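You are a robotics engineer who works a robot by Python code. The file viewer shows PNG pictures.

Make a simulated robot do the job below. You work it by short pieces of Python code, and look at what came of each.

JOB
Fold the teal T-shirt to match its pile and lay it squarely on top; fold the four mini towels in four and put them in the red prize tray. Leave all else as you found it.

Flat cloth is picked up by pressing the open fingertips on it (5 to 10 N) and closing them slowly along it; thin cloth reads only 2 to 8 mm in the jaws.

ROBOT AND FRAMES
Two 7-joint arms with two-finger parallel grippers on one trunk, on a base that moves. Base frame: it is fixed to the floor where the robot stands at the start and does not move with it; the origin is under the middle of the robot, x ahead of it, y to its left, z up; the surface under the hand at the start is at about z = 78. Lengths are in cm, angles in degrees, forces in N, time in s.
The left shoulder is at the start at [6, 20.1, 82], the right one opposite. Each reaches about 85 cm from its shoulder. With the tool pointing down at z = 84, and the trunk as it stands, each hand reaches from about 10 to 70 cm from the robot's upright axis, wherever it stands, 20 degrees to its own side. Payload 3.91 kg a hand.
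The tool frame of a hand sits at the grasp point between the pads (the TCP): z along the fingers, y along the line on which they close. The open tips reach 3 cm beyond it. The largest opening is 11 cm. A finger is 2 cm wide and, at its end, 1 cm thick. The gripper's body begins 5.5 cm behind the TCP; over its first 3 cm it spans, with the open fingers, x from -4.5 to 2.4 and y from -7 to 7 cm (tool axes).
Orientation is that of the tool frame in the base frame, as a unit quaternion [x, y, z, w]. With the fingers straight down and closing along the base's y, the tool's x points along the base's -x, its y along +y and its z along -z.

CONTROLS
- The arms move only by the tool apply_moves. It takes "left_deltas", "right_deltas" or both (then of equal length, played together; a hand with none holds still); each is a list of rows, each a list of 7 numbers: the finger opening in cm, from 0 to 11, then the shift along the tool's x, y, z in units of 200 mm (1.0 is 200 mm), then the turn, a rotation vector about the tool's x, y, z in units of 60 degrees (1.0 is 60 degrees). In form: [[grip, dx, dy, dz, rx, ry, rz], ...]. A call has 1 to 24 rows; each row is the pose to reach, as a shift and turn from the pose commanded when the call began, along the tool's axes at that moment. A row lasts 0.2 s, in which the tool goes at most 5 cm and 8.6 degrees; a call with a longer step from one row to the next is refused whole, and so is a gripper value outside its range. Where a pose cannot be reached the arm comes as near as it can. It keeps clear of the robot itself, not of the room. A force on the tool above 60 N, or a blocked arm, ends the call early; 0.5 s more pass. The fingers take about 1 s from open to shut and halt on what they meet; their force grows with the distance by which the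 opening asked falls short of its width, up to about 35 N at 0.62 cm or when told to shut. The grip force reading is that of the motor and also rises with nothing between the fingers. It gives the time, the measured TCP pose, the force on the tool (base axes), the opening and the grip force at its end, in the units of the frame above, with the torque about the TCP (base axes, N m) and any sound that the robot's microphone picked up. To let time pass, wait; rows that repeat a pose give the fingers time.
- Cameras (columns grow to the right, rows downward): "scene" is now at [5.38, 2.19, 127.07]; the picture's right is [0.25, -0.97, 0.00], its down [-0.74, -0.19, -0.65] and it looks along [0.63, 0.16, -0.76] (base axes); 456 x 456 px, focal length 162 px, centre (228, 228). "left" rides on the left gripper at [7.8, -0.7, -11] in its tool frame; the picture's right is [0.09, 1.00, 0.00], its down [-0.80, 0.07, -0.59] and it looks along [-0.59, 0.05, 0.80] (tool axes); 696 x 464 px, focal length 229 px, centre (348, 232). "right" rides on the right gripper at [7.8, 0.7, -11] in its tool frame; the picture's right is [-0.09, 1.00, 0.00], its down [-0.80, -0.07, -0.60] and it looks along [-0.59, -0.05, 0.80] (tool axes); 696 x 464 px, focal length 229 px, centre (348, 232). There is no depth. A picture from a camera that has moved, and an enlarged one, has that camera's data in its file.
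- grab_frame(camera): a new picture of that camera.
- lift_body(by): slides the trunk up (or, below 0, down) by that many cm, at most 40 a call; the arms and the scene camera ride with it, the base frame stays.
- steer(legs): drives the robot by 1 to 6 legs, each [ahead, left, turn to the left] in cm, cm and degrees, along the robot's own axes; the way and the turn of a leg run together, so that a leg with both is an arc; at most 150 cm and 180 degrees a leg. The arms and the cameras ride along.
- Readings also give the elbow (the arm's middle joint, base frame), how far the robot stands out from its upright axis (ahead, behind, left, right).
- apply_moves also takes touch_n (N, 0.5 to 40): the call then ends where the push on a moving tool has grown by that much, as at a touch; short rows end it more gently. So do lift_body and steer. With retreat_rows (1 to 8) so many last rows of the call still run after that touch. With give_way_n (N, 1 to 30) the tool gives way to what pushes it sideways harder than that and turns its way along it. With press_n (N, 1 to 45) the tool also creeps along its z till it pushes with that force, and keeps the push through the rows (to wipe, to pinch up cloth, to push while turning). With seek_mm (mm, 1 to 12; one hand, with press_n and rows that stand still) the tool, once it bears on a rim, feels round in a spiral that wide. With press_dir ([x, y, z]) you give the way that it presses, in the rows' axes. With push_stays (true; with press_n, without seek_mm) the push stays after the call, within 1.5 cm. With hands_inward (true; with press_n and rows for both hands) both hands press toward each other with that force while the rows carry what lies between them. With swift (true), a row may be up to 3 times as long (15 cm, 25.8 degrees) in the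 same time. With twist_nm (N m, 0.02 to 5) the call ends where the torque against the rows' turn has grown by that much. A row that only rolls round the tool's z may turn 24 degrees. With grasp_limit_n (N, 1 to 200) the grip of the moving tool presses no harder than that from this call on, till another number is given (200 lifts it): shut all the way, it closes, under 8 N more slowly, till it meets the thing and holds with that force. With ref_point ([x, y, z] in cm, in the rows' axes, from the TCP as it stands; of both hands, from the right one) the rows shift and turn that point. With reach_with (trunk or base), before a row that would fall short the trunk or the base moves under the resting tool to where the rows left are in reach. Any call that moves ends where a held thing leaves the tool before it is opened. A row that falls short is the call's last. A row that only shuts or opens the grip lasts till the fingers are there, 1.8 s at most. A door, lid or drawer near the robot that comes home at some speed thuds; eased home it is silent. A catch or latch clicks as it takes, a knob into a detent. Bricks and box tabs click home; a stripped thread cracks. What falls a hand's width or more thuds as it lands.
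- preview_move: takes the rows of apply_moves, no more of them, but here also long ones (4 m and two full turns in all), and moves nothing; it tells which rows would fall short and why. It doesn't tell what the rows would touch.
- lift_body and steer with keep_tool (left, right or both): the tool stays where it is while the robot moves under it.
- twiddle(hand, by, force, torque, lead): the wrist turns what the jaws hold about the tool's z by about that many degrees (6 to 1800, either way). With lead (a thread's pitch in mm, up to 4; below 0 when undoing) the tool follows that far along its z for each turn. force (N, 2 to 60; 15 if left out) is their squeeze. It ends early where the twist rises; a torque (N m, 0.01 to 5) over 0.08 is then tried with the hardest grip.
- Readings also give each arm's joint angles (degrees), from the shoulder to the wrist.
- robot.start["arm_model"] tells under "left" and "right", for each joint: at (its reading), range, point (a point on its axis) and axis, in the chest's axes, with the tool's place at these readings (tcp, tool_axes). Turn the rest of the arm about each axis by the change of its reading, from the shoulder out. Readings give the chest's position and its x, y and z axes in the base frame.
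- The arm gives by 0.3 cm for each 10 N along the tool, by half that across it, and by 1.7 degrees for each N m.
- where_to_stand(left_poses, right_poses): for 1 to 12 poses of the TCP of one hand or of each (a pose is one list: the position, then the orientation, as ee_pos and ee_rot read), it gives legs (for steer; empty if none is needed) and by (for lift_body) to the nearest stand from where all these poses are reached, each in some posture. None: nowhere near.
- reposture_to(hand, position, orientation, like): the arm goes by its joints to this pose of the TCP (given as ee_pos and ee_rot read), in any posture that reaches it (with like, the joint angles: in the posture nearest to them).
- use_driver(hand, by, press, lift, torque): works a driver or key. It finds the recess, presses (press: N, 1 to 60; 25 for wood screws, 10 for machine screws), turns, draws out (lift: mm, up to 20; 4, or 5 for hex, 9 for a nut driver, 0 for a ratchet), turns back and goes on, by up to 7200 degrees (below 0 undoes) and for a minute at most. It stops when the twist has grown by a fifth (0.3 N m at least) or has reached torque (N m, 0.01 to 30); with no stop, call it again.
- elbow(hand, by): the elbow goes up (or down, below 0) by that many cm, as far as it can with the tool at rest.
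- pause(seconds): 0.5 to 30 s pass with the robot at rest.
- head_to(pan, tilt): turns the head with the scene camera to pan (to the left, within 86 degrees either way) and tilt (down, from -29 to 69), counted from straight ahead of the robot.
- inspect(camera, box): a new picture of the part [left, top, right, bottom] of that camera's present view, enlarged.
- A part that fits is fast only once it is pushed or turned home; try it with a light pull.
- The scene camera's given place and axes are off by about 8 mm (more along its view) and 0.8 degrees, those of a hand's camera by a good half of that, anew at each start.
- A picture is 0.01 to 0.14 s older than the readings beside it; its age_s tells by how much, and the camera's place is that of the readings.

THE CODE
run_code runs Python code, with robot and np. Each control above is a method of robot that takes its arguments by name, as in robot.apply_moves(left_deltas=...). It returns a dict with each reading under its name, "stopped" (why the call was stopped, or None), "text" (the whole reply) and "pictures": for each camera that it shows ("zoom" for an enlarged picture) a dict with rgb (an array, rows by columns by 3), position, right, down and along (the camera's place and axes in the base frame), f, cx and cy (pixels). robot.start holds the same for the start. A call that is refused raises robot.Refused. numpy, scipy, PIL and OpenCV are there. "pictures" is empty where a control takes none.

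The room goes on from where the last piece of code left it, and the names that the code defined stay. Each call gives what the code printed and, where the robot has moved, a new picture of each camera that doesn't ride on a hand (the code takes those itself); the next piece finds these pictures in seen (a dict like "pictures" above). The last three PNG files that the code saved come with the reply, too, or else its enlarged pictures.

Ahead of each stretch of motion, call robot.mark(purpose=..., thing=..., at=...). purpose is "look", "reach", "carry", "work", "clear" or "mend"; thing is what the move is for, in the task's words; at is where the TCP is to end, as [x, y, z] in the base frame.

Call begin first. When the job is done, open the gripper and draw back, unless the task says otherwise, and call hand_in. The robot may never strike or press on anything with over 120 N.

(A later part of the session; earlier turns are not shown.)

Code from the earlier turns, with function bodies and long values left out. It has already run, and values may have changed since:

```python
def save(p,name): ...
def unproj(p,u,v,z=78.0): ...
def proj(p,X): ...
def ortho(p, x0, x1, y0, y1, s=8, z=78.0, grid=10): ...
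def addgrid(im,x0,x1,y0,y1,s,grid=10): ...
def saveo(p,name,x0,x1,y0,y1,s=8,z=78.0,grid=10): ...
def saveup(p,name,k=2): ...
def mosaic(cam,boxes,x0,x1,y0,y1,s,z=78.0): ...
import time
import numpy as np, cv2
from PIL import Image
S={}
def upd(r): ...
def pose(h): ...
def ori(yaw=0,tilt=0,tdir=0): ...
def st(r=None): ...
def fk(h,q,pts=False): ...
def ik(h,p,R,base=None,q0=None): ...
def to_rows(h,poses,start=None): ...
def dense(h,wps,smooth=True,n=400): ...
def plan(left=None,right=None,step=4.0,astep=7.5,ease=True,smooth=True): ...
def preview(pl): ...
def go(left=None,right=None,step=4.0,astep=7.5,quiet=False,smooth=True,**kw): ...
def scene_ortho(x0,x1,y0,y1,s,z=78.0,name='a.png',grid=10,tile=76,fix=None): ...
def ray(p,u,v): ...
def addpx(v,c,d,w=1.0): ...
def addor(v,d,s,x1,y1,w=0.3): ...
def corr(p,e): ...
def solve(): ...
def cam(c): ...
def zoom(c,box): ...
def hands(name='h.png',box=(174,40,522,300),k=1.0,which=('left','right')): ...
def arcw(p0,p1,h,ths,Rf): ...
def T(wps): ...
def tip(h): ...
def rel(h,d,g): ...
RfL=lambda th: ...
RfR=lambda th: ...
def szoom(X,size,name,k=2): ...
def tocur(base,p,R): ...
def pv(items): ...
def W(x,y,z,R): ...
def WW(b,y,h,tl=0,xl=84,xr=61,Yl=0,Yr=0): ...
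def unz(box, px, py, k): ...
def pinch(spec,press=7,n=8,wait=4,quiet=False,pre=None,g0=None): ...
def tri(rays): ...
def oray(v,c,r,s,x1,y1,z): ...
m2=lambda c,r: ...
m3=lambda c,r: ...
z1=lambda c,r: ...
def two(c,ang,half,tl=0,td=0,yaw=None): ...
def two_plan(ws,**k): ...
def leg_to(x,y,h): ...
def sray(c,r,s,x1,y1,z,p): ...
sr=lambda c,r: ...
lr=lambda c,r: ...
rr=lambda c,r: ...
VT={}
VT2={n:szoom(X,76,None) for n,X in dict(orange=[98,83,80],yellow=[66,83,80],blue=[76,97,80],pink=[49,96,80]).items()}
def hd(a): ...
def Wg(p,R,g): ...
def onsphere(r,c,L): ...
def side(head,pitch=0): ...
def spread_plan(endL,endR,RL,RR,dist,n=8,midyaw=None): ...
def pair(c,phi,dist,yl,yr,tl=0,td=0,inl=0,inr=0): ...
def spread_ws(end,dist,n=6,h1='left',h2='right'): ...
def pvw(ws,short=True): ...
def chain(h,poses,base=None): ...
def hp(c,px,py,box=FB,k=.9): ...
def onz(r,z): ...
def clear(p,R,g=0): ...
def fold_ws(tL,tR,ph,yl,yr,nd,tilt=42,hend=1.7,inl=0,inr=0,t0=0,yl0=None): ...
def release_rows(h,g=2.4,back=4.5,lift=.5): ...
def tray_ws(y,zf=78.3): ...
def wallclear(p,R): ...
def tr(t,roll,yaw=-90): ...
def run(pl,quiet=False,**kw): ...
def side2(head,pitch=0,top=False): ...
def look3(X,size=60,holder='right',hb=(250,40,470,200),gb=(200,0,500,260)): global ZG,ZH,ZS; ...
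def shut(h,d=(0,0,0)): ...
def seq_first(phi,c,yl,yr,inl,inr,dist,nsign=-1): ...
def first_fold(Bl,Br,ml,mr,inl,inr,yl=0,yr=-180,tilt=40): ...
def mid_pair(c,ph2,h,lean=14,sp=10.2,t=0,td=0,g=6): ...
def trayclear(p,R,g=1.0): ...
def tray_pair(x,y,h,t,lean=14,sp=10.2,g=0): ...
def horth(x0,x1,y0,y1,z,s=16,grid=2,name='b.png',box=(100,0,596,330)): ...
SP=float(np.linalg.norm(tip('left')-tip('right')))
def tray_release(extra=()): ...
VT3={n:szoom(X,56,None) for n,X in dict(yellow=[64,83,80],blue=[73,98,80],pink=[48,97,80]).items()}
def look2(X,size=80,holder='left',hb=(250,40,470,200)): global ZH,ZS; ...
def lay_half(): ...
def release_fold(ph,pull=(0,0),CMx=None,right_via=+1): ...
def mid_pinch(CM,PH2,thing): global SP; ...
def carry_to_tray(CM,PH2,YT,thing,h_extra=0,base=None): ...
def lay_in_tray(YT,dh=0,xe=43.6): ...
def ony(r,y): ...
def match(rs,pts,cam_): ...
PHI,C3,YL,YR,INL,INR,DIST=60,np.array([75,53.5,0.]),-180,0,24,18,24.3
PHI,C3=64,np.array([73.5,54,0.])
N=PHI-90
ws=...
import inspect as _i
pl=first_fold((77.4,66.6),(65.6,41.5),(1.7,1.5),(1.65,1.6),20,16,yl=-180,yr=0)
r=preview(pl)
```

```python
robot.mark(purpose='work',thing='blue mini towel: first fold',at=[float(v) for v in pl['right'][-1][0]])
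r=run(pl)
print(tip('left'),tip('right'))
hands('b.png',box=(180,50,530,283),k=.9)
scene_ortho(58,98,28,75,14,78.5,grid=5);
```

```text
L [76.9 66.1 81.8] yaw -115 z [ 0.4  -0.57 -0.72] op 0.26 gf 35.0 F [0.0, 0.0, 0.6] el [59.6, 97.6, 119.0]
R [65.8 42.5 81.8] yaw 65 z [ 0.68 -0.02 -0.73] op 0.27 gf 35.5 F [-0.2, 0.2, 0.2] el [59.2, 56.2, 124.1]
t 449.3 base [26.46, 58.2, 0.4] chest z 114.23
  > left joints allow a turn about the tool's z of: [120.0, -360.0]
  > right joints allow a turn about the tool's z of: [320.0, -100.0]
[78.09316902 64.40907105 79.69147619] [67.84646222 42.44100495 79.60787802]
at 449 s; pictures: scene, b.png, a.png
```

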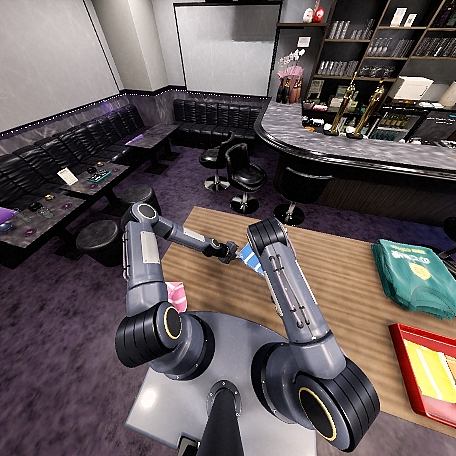

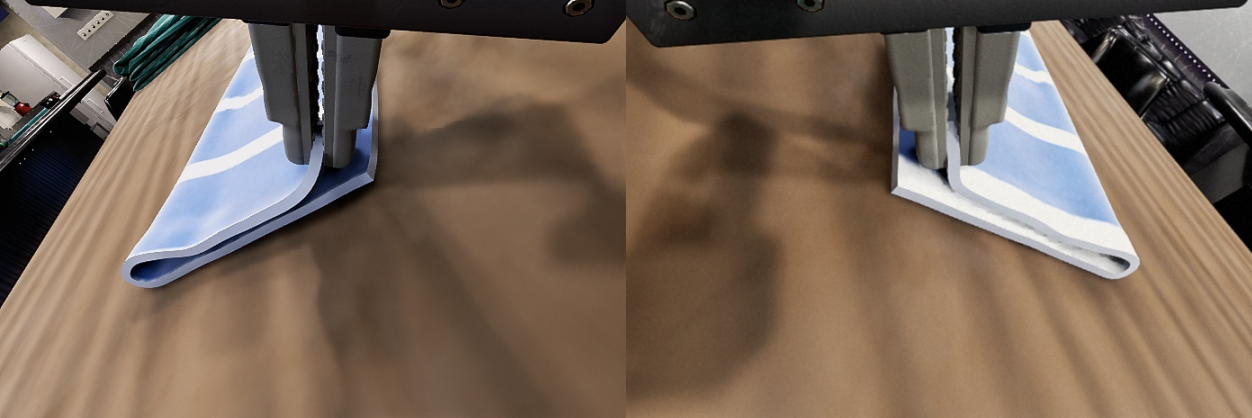

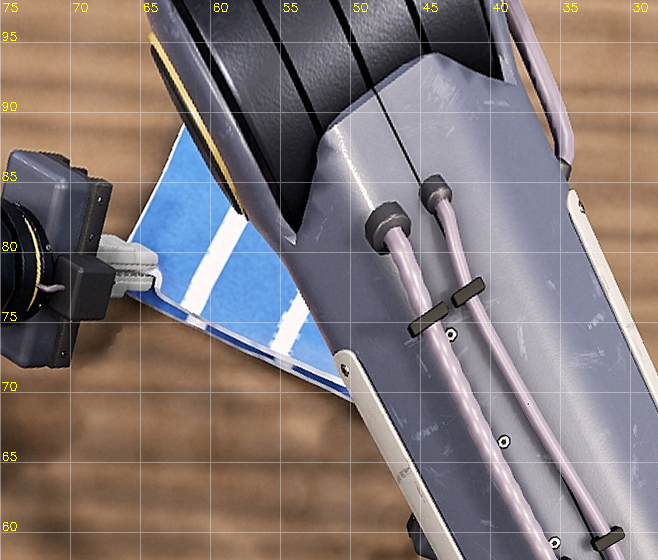

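```python
ph=64.82; n_=hd(ph-90); u_=hd(ph)
CM=np.array([71.5,54.05])+6.9*n_[:2]+0.7*u_[:2]; PH2=ph+90
rel=release_fold(ph,(0.2,0.2))
a0,b0=tip('left'),tip('right')
w1=pair([(a0[0]+b0[0])/2+0.5,(a0[1]+b0[1])/2-0.3,86],ph+10,23.5,-180,0,28,ph-90,18,15)
w2=pair([CM[0]-1.5,CM[1]+.7,88.5],ph+50,17,-180,0,8,ph-90,16,15)
w1=tuple(w[:2]+(3.5,) for w in w1); w2=tuple(w[:2]+(5,) for w in w2)
w3=mid_pair(CM,PH2,5.5,14)
pl=plan(left=rel['left']+[w1[0],w2[0],w3[0]],right=rel['right']+[w1[1],w2[1],w3[1]],step=3,astep=7)
print(len(pl['left']),CM)
r=preview(pl) if len(pl['left'])<=24 else preview({h:v[1::2] for h,v in pl.items()})
for a,b in zip(pl['left'],pl['right']): print(np.round(a[0],1),round(a[2],1),np.round(b[0],1),round(b[2],1))
```

```text
17 [78.04215619 51.74778533]
17 rows: every row is in reach
[76.1 66.5 82.5] 2.2 [65.  42.9 82.5] 2.2
[75.5 66.7 85.2] 2.3 [64.5 43.1 85.1] 2.3
[75.6 66.5 87.1] 2.9 [66.2 42.4 87.2] 2.9
[75.6 66.  88.3] 3.4 [68.6 41.6 88.5] 3.4
[75.4 65.5 89.1] 3.7 [70.6 41.7 89.2] 3.7
[74.9 64.9 89.7] 3.9 [72.6 41.9 89.9] 3.9
[74.2 64.2 90.3] 4.2 [74.6 42.3 90.5] 4.2
[73.5 63.4 90.7] 4.4 [76.5 42.8 90.9] 4.4
[72.8 62.5 91.1] 4.6 [78.2 43.3 91.2] 4.6
[72.4 61.6 91.2] 4.9 [79.5 43.9 91.4] 4.9
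[72.3 60.7 91.2] 5.1 [80.4 44.4 91.4] 5.1
[72.3 59.7 90.9] 5.2 [81.2 45.1 91.1] 5.2
[72.3 58.6 90.3] 5.4 [81.9 45.9 90.5] 5.4
[72.4 57.4 89.5] 5.6 [82.6 46.7 89.6] 5.6
[72.5 56.2 88.4] 5.7 [83.  47.7 88.5] 5.7
[72.7 54.9 87.1] 5.9 [83.3 48.7 87.1] 5.9
[72.8 54.2 86.4] 6.0 [83.3 49.3 86.4] 6.0
at 449 s; pictures: scene
```

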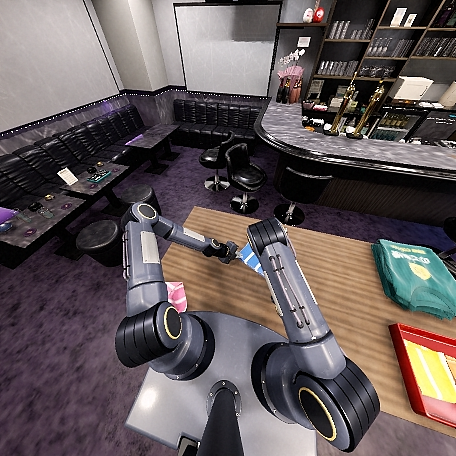

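```python
robot.mark(purpose='clear',thing='blue mini towel: let go of the corners',at=[float(v) for v in rel['right'][-1][0]])
r=run(rel,quiet=True)
robot.mark(purpose='reach',thing='blue mini towel: middle of the strip',at=[float(v) for v in w3[1][0]])
pl=two_plan([w1,w2,w3],step=3,astep=7)
r=preview(pl)
if 'every row' in r['text']:
    r=run(pl)
    horth(60,96,32,72,78.8,s=15)
    hands('c.png',box=(100,0,596,330),k=.7)
```

```text
16 rows: every row is in reach
L [72.8 54.2 86.4] yaw -25 z [ 0.23 -0.1  -0.97] op 6.02 gf 0.0 F [0.2, 0.3, 0.3] el [49.9, 55.6, 131.8]
R [83.3 49.3 86.4] yaw 155 z [-0.22  0.11 -0.97] op 5.87 gf 0.1 F [-0.4, 0.0, 0.1] el [64.8, 31.1, 120.7]
t 455.6 base [26.46, 58.2, 0.4] chest z 114.33
  > left joints allow a turn about the tool's z of: [230.0, -220.0]
  > right joints allow a turn about the tool's z of: [330.0, -50.0]
at 456 s; pictures: scene, b.png, c.png
```

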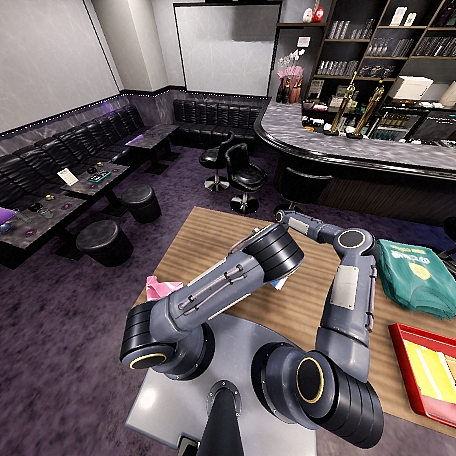

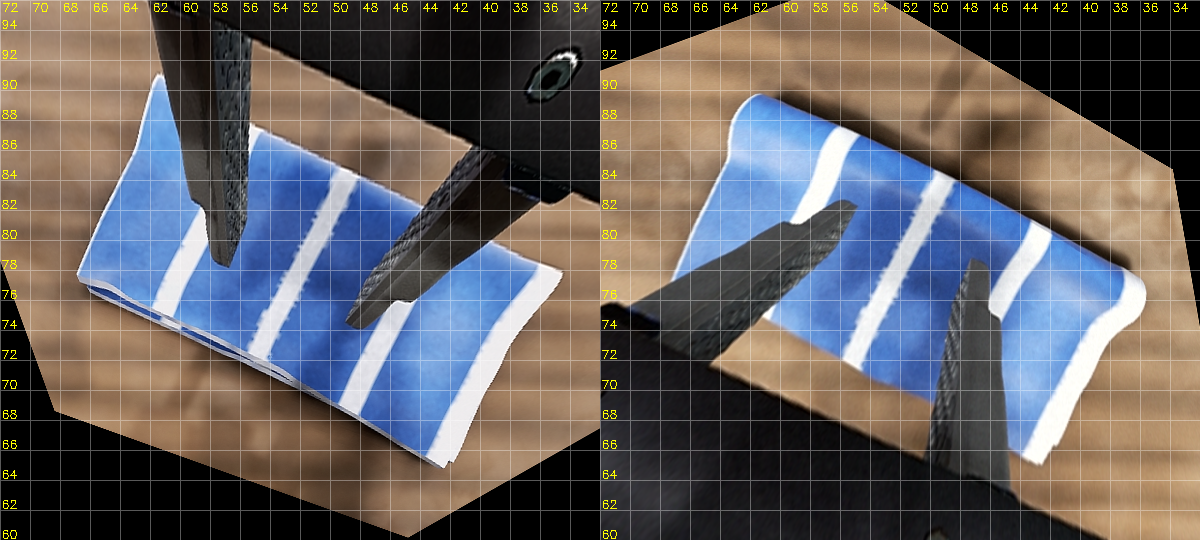

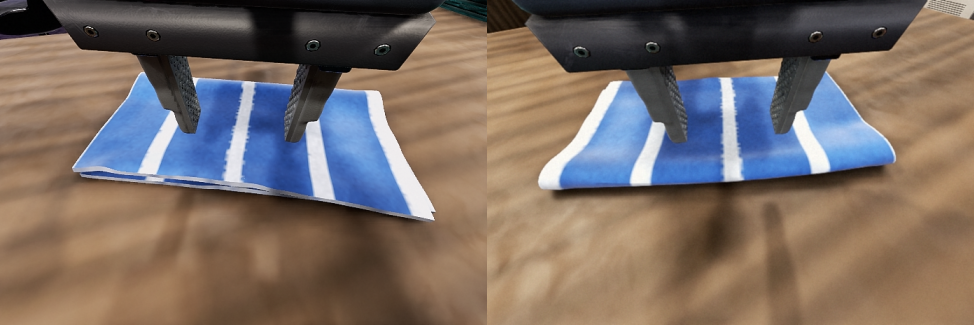

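```python
PH2=153.7; CM=np.array([77.4,51.6])+0.7*hd(PH2-90)[:2]
mid_pinch(CM,PH2,'blue mini towel')
print(S.get('left opening'),S.get('right opening'))
```

```text
L [72.7 54.7 81.6] yaw -26 z [ 0.22 -0.11 -0.97] op 0.9 gf 35.3 F [-1.4, 0.4, 10.2] el [53.6, 57.0, 129.2]
R [82.8 49.8 81.8] yaw 154 z [-0.22  0.1  -0.97] op 0.94 gf 34.4 F [-0.8, -1.2, 7.8] el [65.4, 32.1, 117.9]
t 460.9 base [26.46, 58.2, 0.4] chest z 114.34
  > left joints allow a turn about the tool's z of: [240.0, -230.0]
  > right joints allow a turn about the tool's z of: [330.0, -50.0]
9.777411622508867
L [72.6 54.7 86.7] yaw -26 z [ 0.21 -0.11 -0.97] op 0.9 gf 34.8 F [0.7, -0.2, 0.0] el [50.4, 56.5, 132.5]
R [82.6 49.7 86.5] yaw 154 z [-0.22  0.11 -0.97] op 0.85 gf 31.1 F [-1.0, 0.5, -0.2] el [64.7, 31.1, 121.3]
t 462.2 base [26.46, 58.2, 0.4] chest z 114.33
  > left joints allow a turn about the tool's z of: [230.0, -220.0]
  > right joints allow a turn about the tool's z of: [330.0, -50.0]
None None
at 462 s; pictures: scene, b.png
```

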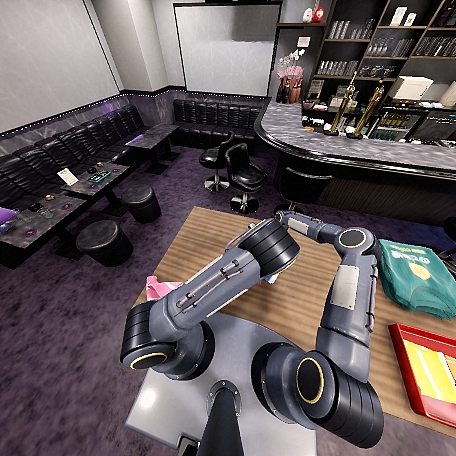

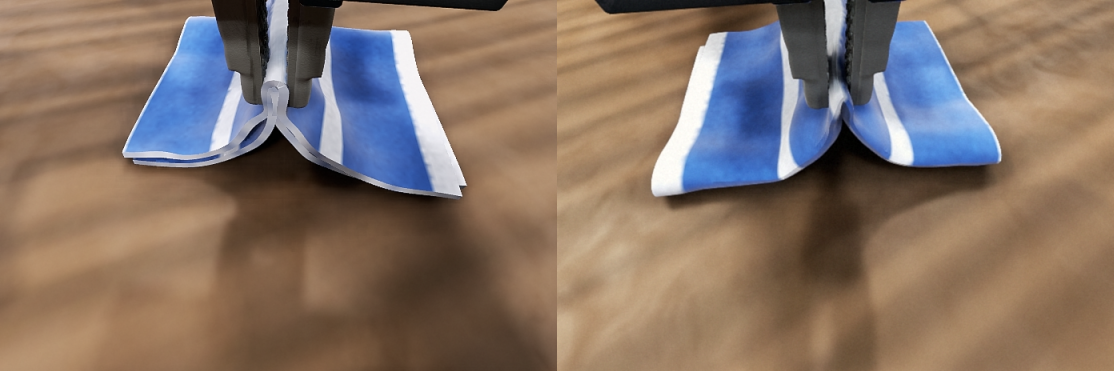

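```python
YT=-27
ok=carry_to_tray(CM,PH2,YT,'blue mini towel',h_extra=2.5)
print(ok)
if ok:
    hands('b.png',box=(150,0,550,300),k=.8)
    szoom([50,YT+7,82],70,'c.png',1.2)
```

```text
15 rows: every row is in reach
L [ 56.2 -20.6 102.7] yaw -90 z [ 0.3  -0.24 -0.92] op 0.83 gf 35.1 F [0.1, 0.3, 0.1] el [25.7, -9.5, 140.7]
R [ 56.2 -31.7 102.8] yaw 90 z [ 0.3   0.24 -0.92] op 0.82 gf 29.7 F [-0.6, 0.4, -0.3] el [27.7, -50.3, 139.0]
t 470.2 base [2.62, -16.92, -0.1] chest z 114.33
[ 57.08149906 -21.28246198  99.94399225] [ 57.10757582 -30.98749798  99.99751041]
True
at 471 s; pictures: scene, b.png, c.png
```

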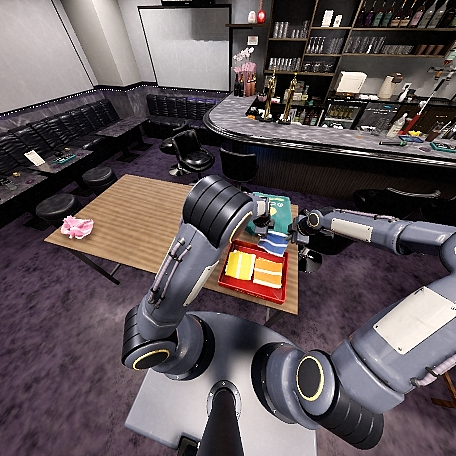

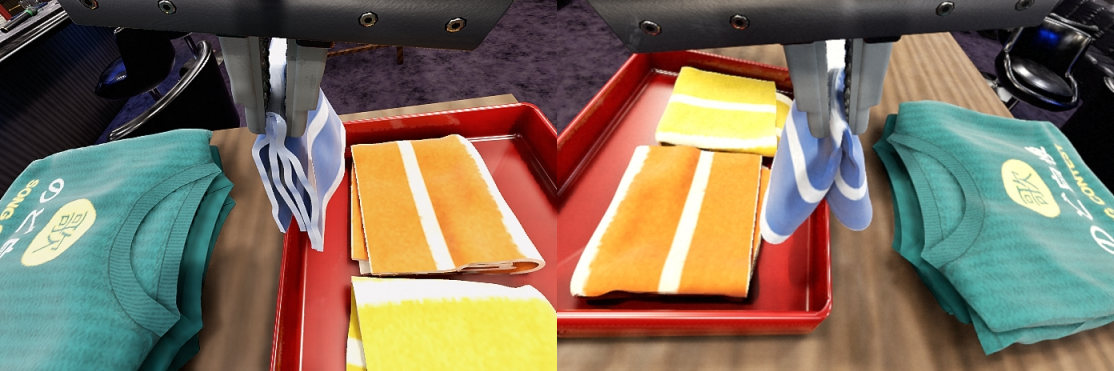

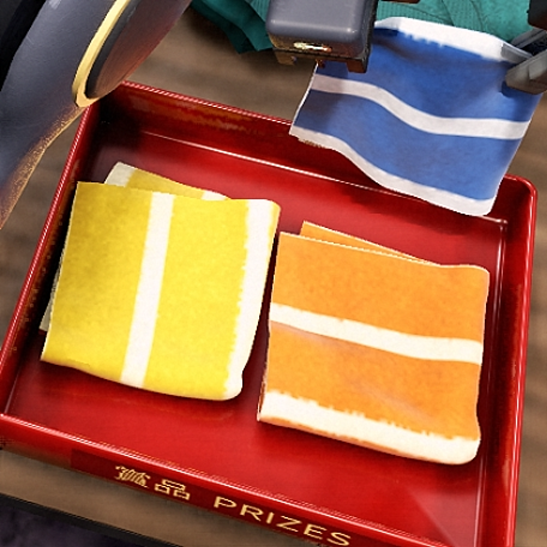

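```python
ims=[zoom('left',(200,130,420,330)),zoom('right',(260,130,480,330))]
print([i['rgb'].shape for i in ims])
Image.fromarray(np.hstack([i['rgb'][::-1,::-1] for i in ims])).save('b.png')
horth(34,64,-38,-2,79.8,s=18,name='a.png',box=(0,0,696,464))
szoom([50,-12,80],30,'c.png',1.5);
```

```text
[(464, 696, 3), (464, 696, 3)]
at 471 s; pictures: b.png, a.png, c.png
```

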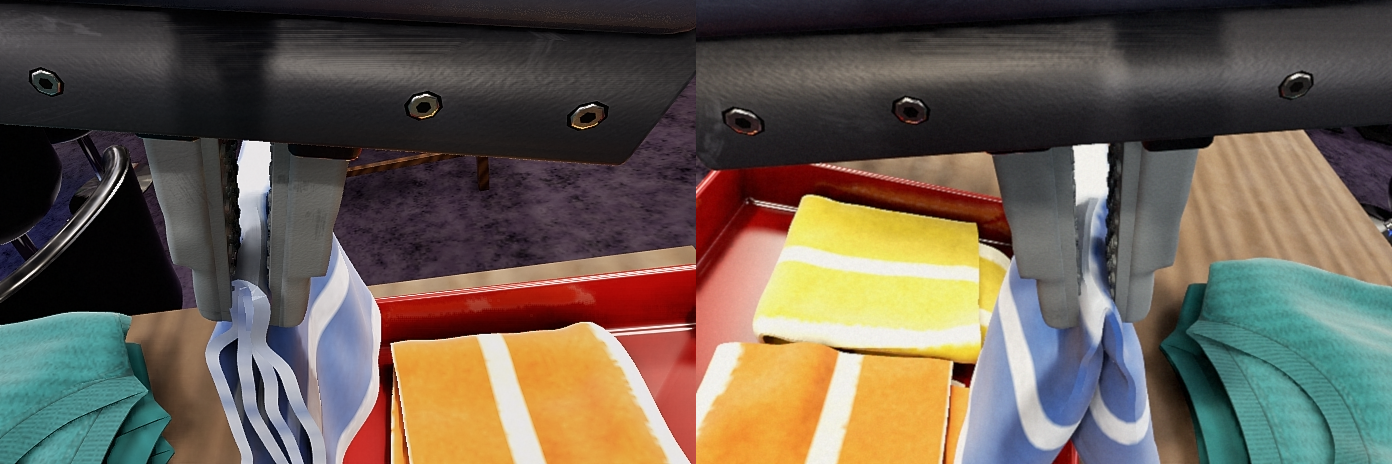

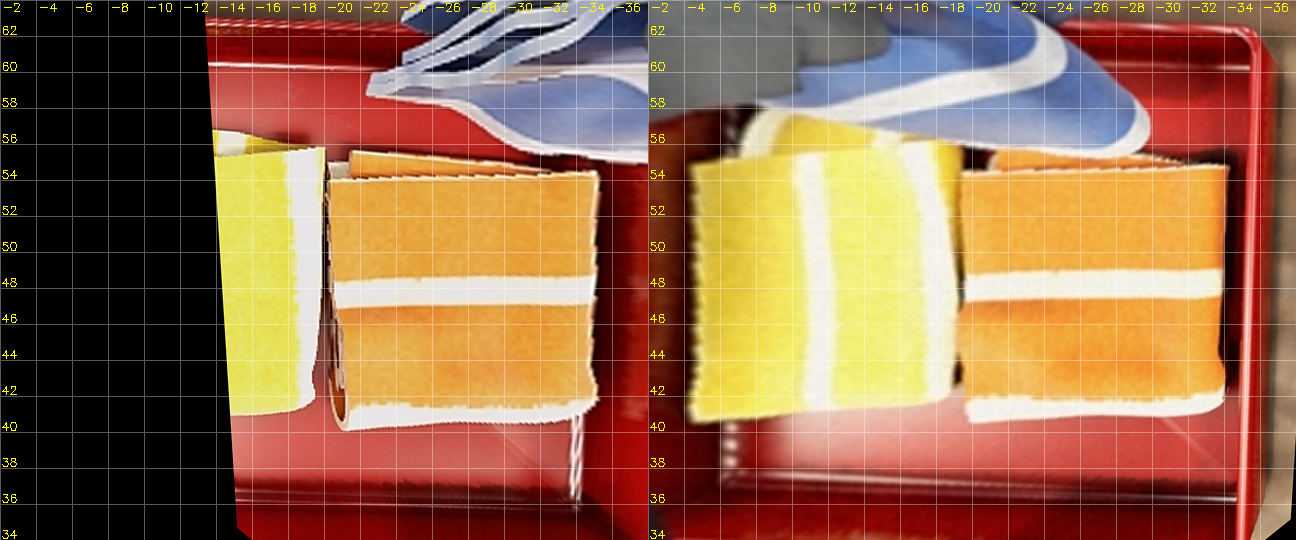

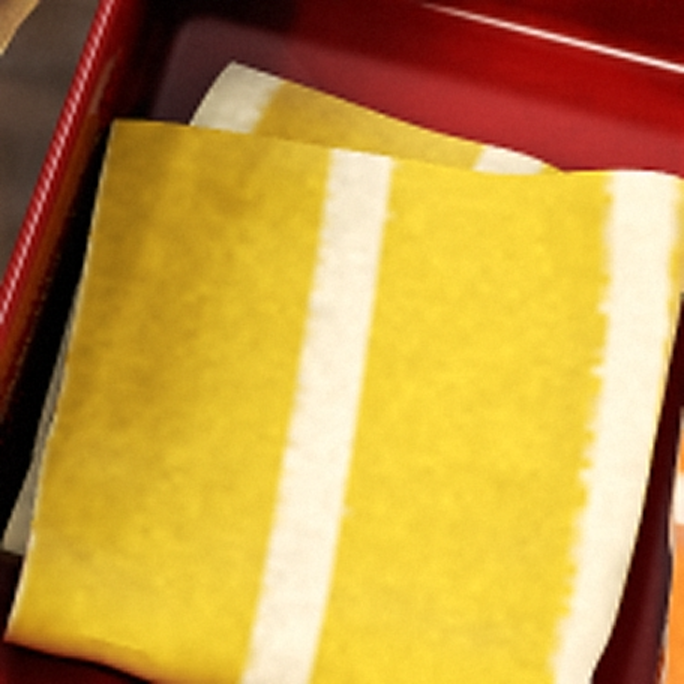

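```python
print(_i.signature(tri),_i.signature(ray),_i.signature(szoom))
zs=szoom([50,YT+7,82],70,'c.png',1.2)
pL=cam('left')
d=np.array([58.8,-22.4,79.8])-pL['position']; d/=np.linalg.norm(d)
rs=ray(zs,290/1.2,133/1.2)
print(rs if not isinstance(rs,tuple) else rs)
def cl(o1,d1,o2,d2):
    A=np.array([d1,-d2]).T; t=np.linalg.lstsq(A,o2-o1,rcond=None)[0]; return (o1+t[0]*d1+o2+t[1]*d2)/2, np.linalg.norm(o1+t[0]*d1-o2-t[1]*d2)
o2,d2=(rs if isinstance(rs,tuple) else (zs['position'],rs))
print(cl(np.array(pL['position']),d,np.array(o2),np.array(d2)))
pR=cam('right')
d=np.array([56.5,-29.5,79.8])-pR['position']; d/=np.linalg.norm(d)
rs=ray(zs,485/1.2,213/1.2); o2,d2=(rs if isinstance(rs,tuple) else (zs['position'],rs))
print(cl(np.array(pR['position']),d,np.array(o2),np.array(d2)))
```

```text
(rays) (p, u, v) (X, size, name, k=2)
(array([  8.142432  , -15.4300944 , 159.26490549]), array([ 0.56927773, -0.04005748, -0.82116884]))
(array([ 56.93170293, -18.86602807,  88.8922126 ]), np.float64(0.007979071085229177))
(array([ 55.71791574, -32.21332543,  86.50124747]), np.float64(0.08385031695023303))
at 471 s; pictures: c.png
```

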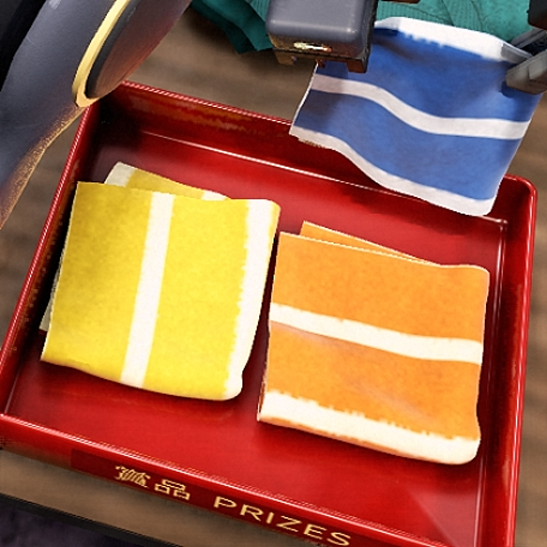

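```python
def lay_on_stack(YT,path):
    print([[round(float(trayclear(*w[:2])),1) for w in tray_pair(x,YT,h,t,sp=SP)] for x,h,t in path])
    pl=two_plan([tray_pair(x,YT,h,t,sp=SP) for x,h,t in path],step=1.5,astep=4); r=preview(pl)
    if 'every row' in r['text']:
        r=run(pl)
        hands('b.png',box=(180,50,530,283),k=.9)
        return szoom([50,YT+3,82],55,'c.png',1.3)
YT=-27.2
robot.mark(purpose='carry',thing='blue mini towel, onto the orange one in the red prize tray',at=[42,YT-5.5,86])
lay_on_stack(YT,[(56.3,16.4,30),(54,14.2,35),(51.2,12.3,38),(48.2,9.9,36),(45.5,7.4,31),(43.2,5.3,25)]);
```

```text
[[99.0, 14.4], [99.0, 11.3], [13.8, 8.8], [8.2, 6.8], [5.0, 5.2], [4.8, 4.6]]
17 rows: every row is in reach
L [ 41.9 -21.6  85.9] yaw -90 z [ 0.41 -0.24 -0.88] op 0.83 gf 34.8 F [0.5, -0.4, 0.1] el [32.8, -9.4, 134.4]
R [ 41.9 -32.9  85.9] yaw 90 z [ 0.41  0.24 -0.88] op 0.8 gf 29.3 F [0.0, 0.6, -0.1] el [35.1, -35.0, 135.1]
t 474.7 base [2.62, -16.92, -0.1] chest z 114.36
  > left joints allow a turn about the tool's z of: [180.0, -360.0]
  > right joints allow a turn about the tool's z of: [360.0, -80.0]
at 475 s; pictures: scene, b.png, c.png
```

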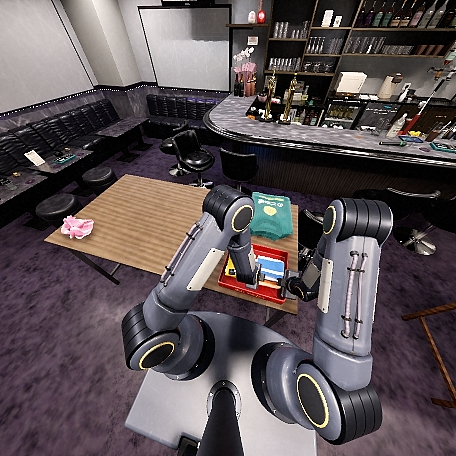

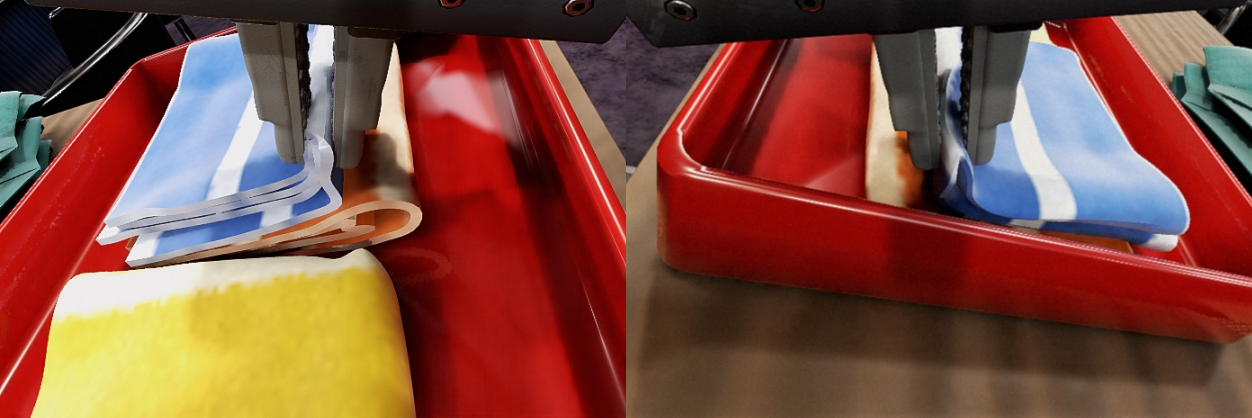

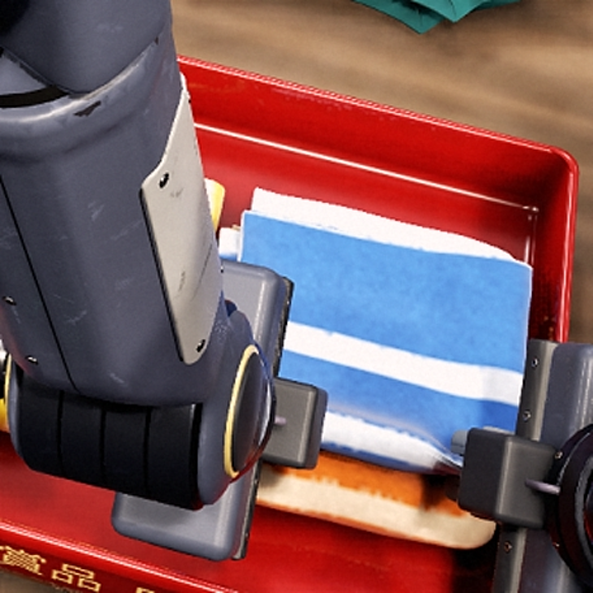

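```python
rel=tray_release(); r=preview(rel)
if 'every row' in r['text']:
    robot.mark(purpose='clear',thing='blue mini towel: let go',at=[float(v) for v in rel['right'][-1][0]])
    r=run(rel)
    hands('b.png',box=(130,0,580,300),k=.9)
    horth(34,64,-38,-2,81.3,s=18,name='a.png',box=(0,0,696,464))
    szoom([50,YT+5,82],55,'c.png',1.3)
```

```text
[3.3, 3.0]
10 rows: every row is in reach
L [ 41.9 -21.7  98. ] yaw -90 z [ 0.41 -0.24 -0.88] op 2.62 gf 0.1 F [0.0, 0.2, 0.3] el [20.6, -9.09, 143.5]
R [ 41.9 -32.9  97.9] yaw 90 z [ 0.41  0.24 -0.88] op 2.59 gf 0.0 F [-0.3, 0.0, -0.2] el [22.2, -43.7, 144.6]
t 477.8 base [2.62, -16.92, -0.1] chest z 114.26
  > left joints allow a turn about the tool's z of: [280.0, -360.0]
  > right joints allow a turn about the tool's z of: [350.0, -160.0]
at 478 s; pictures: scene, b.png, a.png, c.png
```

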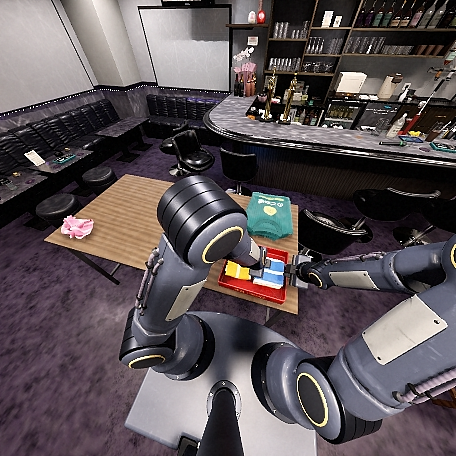

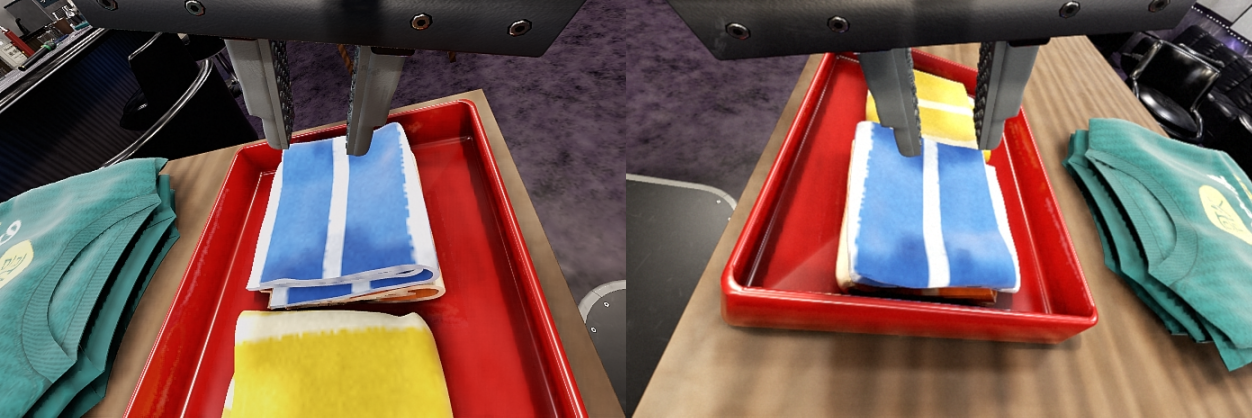

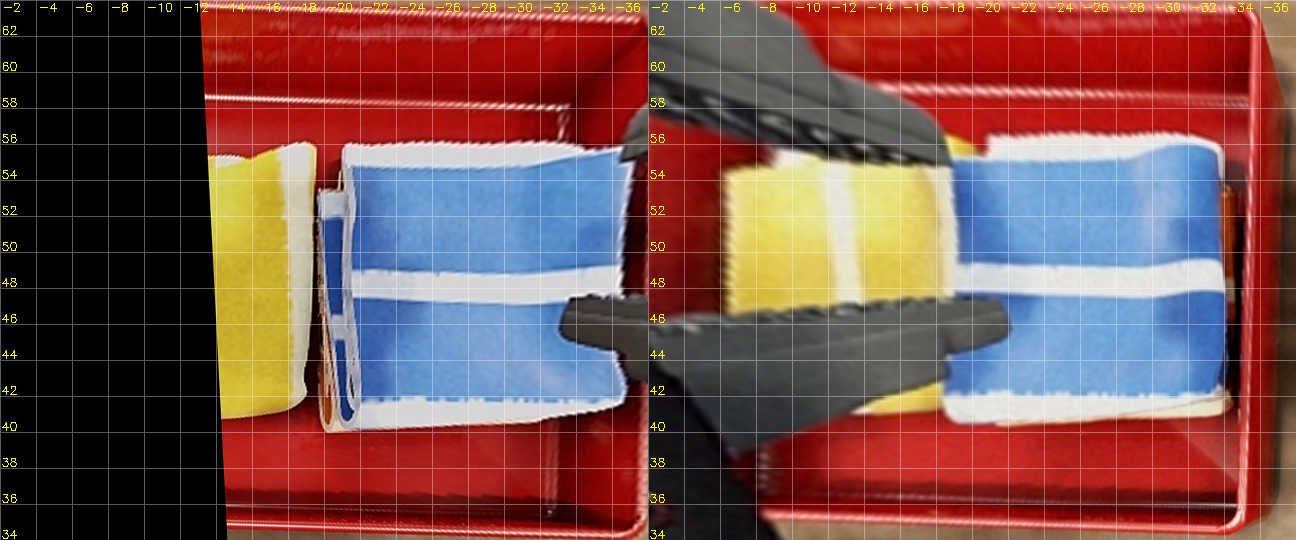

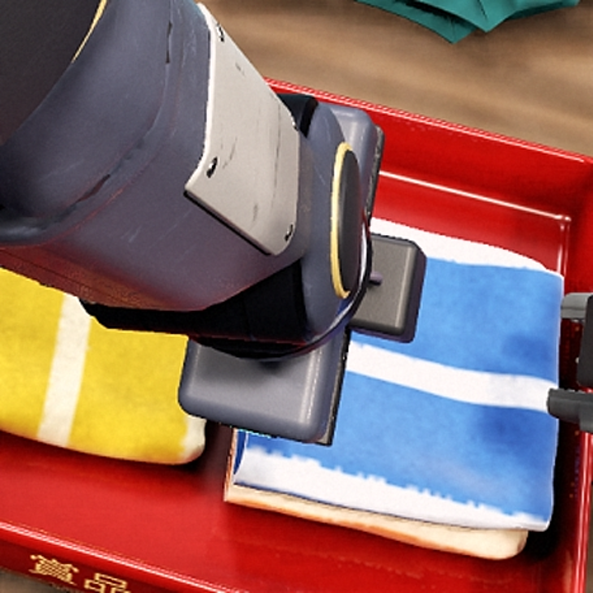

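```python
zp=szoom([47,95,80],36,'a.png',1.5)
VT4={'pink':zp}
ims=[np.array(Image.fromarray(v['pink']['rgb']).resize((684,684),Image.LANCZOS)) for v in (VT,VT2)]
Image.fromarray(np.hstack(ims)).save('b.png')
ims=[np.array(Image.fromarray(v['pink']['rgb']).resize((912,912),Image.LANCZOS)) for v in (VT3,)]
Image.fromarray(np.hstack(ims)).save('c.png')
for v in (VT,VT2,VT3,VT4): print(np.round(v['pink']['position'],1),v['pink']['rgb'].shape,round(v['pink']['f']))
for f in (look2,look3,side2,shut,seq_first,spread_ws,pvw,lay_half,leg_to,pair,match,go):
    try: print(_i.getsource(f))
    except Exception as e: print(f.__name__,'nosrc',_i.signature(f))
```

```text
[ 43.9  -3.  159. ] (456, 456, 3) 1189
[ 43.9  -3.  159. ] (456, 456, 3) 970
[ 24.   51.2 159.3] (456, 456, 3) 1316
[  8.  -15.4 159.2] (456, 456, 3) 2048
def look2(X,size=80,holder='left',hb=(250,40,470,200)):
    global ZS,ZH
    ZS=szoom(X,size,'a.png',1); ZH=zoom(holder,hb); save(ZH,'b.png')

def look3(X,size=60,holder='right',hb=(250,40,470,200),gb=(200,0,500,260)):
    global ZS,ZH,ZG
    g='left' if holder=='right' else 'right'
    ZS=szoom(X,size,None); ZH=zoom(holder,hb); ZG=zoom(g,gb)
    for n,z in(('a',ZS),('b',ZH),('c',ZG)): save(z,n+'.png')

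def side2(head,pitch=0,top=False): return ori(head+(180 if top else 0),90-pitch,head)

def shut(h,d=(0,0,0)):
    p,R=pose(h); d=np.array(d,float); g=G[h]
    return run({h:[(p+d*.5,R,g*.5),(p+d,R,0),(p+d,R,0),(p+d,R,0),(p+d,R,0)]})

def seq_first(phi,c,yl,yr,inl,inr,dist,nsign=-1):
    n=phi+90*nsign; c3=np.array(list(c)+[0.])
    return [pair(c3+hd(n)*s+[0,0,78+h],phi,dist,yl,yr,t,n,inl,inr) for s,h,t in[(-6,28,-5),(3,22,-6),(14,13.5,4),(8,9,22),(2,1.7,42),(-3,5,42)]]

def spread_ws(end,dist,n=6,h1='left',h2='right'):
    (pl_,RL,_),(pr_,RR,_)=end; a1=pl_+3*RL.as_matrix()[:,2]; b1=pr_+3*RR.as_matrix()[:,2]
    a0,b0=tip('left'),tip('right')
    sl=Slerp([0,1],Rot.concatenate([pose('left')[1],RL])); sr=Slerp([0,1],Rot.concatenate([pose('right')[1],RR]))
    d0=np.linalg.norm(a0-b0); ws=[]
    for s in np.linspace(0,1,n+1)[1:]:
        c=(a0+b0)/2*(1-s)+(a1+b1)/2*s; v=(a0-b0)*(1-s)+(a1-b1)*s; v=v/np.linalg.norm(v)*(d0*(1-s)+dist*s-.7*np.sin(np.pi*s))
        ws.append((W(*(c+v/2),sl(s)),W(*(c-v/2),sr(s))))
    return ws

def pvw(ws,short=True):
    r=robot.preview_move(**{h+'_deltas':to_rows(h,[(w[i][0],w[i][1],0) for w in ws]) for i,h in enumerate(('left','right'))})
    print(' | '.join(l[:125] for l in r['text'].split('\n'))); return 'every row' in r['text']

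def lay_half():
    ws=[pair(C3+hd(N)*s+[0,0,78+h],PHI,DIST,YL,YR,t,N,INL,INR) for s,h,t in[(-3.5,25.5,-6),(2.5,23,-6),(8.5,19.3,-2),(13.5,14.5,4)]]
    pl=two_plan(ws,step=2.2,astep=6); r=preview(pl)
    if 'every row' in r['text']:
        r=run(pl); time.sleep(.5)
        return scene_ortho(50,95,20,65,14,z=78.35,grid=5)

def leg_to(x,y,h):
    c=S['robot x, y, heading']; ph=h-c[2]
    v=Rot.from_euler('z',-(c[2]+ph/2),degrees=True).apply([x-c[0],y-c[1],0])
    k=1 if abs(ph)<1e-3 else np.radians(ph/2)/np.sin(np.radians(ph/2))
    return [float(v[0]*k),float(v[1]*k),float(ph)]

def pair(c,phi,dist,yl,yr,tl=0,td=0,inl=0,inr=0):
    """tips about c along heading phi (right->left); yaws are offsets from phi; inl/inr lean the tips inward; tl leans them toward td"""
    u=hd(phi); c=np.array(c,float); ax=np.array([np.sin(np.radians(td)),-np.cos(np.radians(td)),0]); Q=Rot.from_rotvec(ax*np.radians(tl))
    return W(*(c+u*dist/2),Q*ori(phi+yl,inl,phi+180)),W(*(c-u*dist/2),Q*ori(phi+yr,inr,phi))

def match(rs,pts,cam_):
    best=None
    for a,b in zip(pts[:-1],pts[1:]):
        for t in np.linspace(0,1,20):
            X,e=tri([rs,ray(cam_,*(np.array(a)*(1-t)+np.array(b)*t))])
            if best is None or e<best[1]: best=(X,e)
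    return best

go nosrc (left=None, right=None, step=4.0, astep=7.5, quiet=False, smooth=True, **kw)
at 478 s; pictures: a.png, b.png, c.png
```

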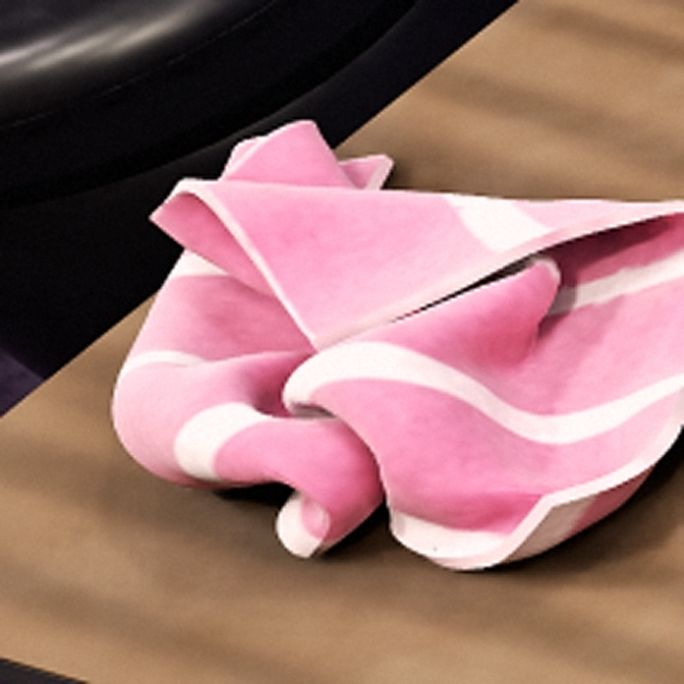

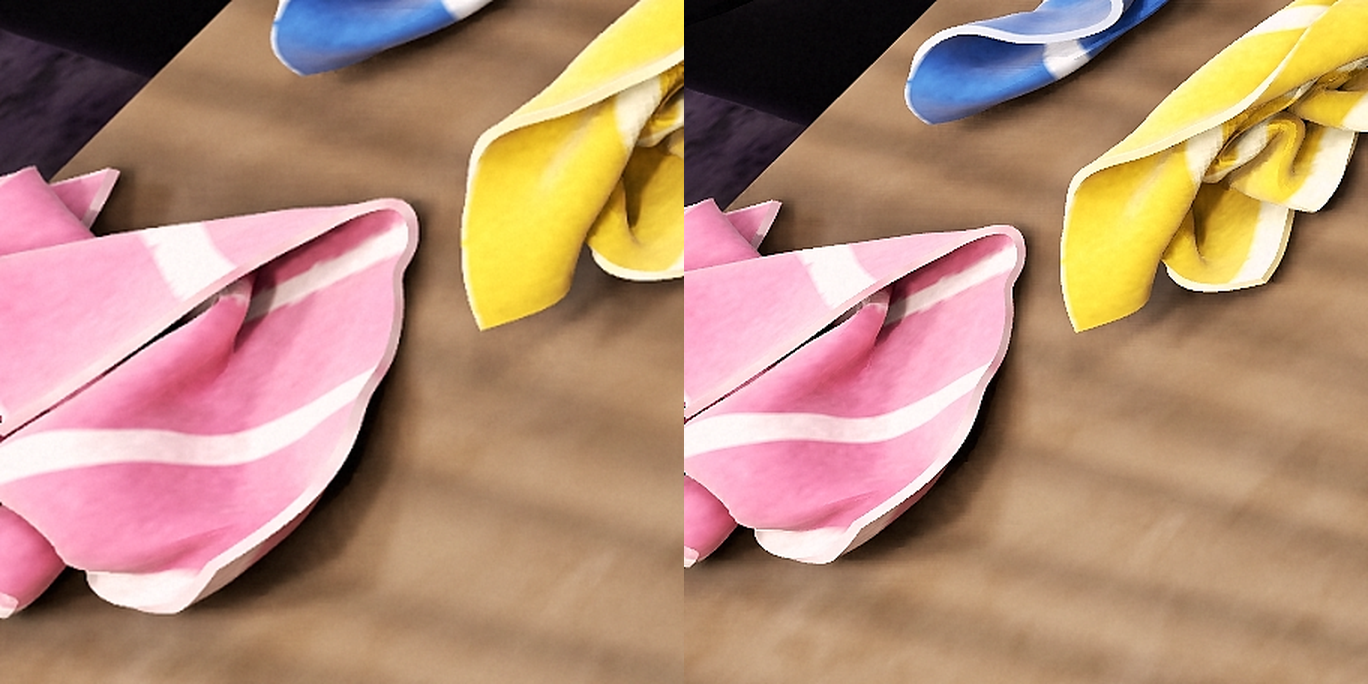

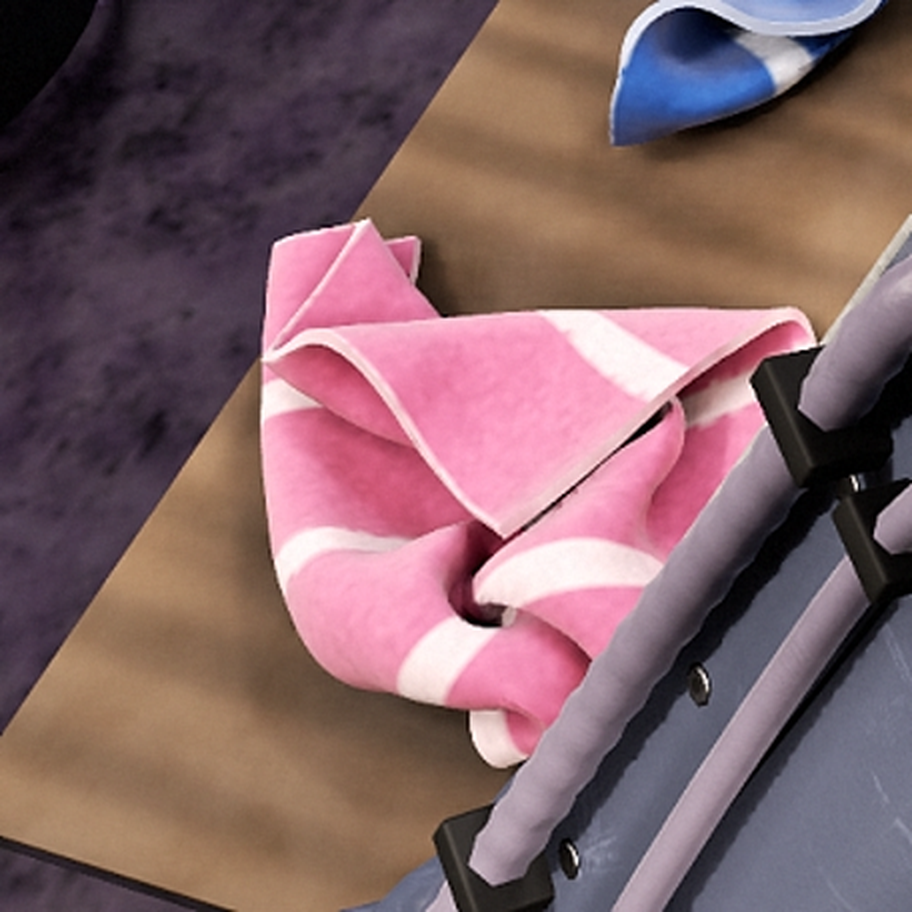

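```python
v1,v2,v3,v4=[v['pink'] for v in (VT,VT2,VT3,VT4)]
print('A',tri([ray(v4,318/1.5,351/1.5),ray(v3,505/2,536/2)]))
print('B',tri([ray(v4,543/1.5,495/1.5),ray(v1,206/1.5,569/1.5),ray(v2,166/1.5,527/1.5)]))
print('B low',tri([ray(v4,505/1.5,563/1.5),ray(v1,178/1.5,612/1.5),ray(v2,148/1.5,562/1.5)]))
print('B low2',tri([ray(v4,392/1.5,520/1.5),ray(v1,87/1.5,577/1.5),ray(v2,72/1.5,533/1.5)]))
print('C',tri([ray(v4,388/1.5,155/1.5),ray(v1,117/1.5,168/1.5),ray(v2,95/1.5,201/1.5),ray(v3,417/2,238/2)]))
print('stripe on A edge',tri([ray(v4,503/1.5,258/1.5),ray(v1,182/1.5,303/1.5),ray(v3,648/2,408/2)]))
print('stripe on B edge',tri([ray(v1,367/1.5,395/1.5),ray(v2,297/1.5,392/1.5),ray(v4,683/1.5,400/1.5)]))
print('left fold',tri([ray(v4,150/1.5,217/1.5),ray(v3,265/2,357/2)]), tri([ray(v4,190/1.5,183/1.5),ray(v3,315/2,330/2)]))
print('bump',tri([ray(v4,286/1.5,398/1.5),ray(v3,476/2,590/2)]))
print('nub',tri([ray(v4,303/1.5,556/1.5),ray(v3,503/2,768/2)]))
```

```text
A (array([45.85546358, 93.91070964, 81.51194087]), np.float64(0.03114779694699453))
B (array([42.92178135, 82.3344149 , 81.41276496]), np.float64(0.04248079007923902))
B low (array([41.55239236, 84.75366539, 78.79889952]), np.float64(0.11749163480812283))
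B low2 (array([42.0595684 , 89.55264935, 78.66341043]), np.float64(0.04308013917127657))
C (array([ 55.64370363, 104.38287004,  77.8353684 ]), np.float64(0.058819532969599325))
stripe on A edge (array([50.8459421 , 91.91453629, 81.25820338]), np.float64(0.10959846681202276))
stripe on B edge (array([48.95815051, 85.27494431, 78.00320134]), np.float64(0.14990001125280503))
left fold (array([ 49.21277414, 104.396554  ,  81.46195665]), np.float64(0.04935636250121211)) (array([ 50.07631588, 102.56345702,  82.6969294 ]), np.float64(0.013290988988952321))
bump (array([44.34072663, 94.27950858, 80.76184822]), np.float64(0.0303581319148382))
nub (array([40.45158385, 92.1388703 , 77.92206911]), np.float64(0.006130008425984637))
at 478 s; pictures: none, as the robot has not moved
```

```python
e1=[(206/1.5,569/1.5),(240/1.5,545/1.5),(280/1.5,515/1.5),(322/1.5,478/1.5),(350/1.5,440/1.5),(367/1.5,395/1.5)]
PB=np.array([42.92,82.33,81.41])
for uv in [(570,490),(600,481),(640,463),(668,435)]:
    X,e=match(ray(v4,uv[0]/1.5,uv[1]/1.5),e1,v1); print(np.round(X,1),round(e,2),np.round((X-PB)/np.linalg.norm(X-PB),2))
Image.fromarray(np.hstack([np.array(Image.fromarray(v1['rgb'][270:430,40:260]).resize((660,480),Image.LANCZOS)),np.array(Image.fromarray(v4['rgb'][240:400,236:456]).resize((660,480),Image.LANCZOS))])).save('a.png')
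```

```text
[43.7 82.8 80.5] 0.01 [ 0.61  0.36 -0.7 ]
[44.7 83.3 79.6] 0.0 [ 0.65  0.35 -0.67]
[46.1 83.9 78.5] 0.01 [ 0.69  0.35 -0.63]
[47.7 85.  77.7] 0.0 [ 0.73  0.4  -0.56]
at 478 s; pictures: a.png
```

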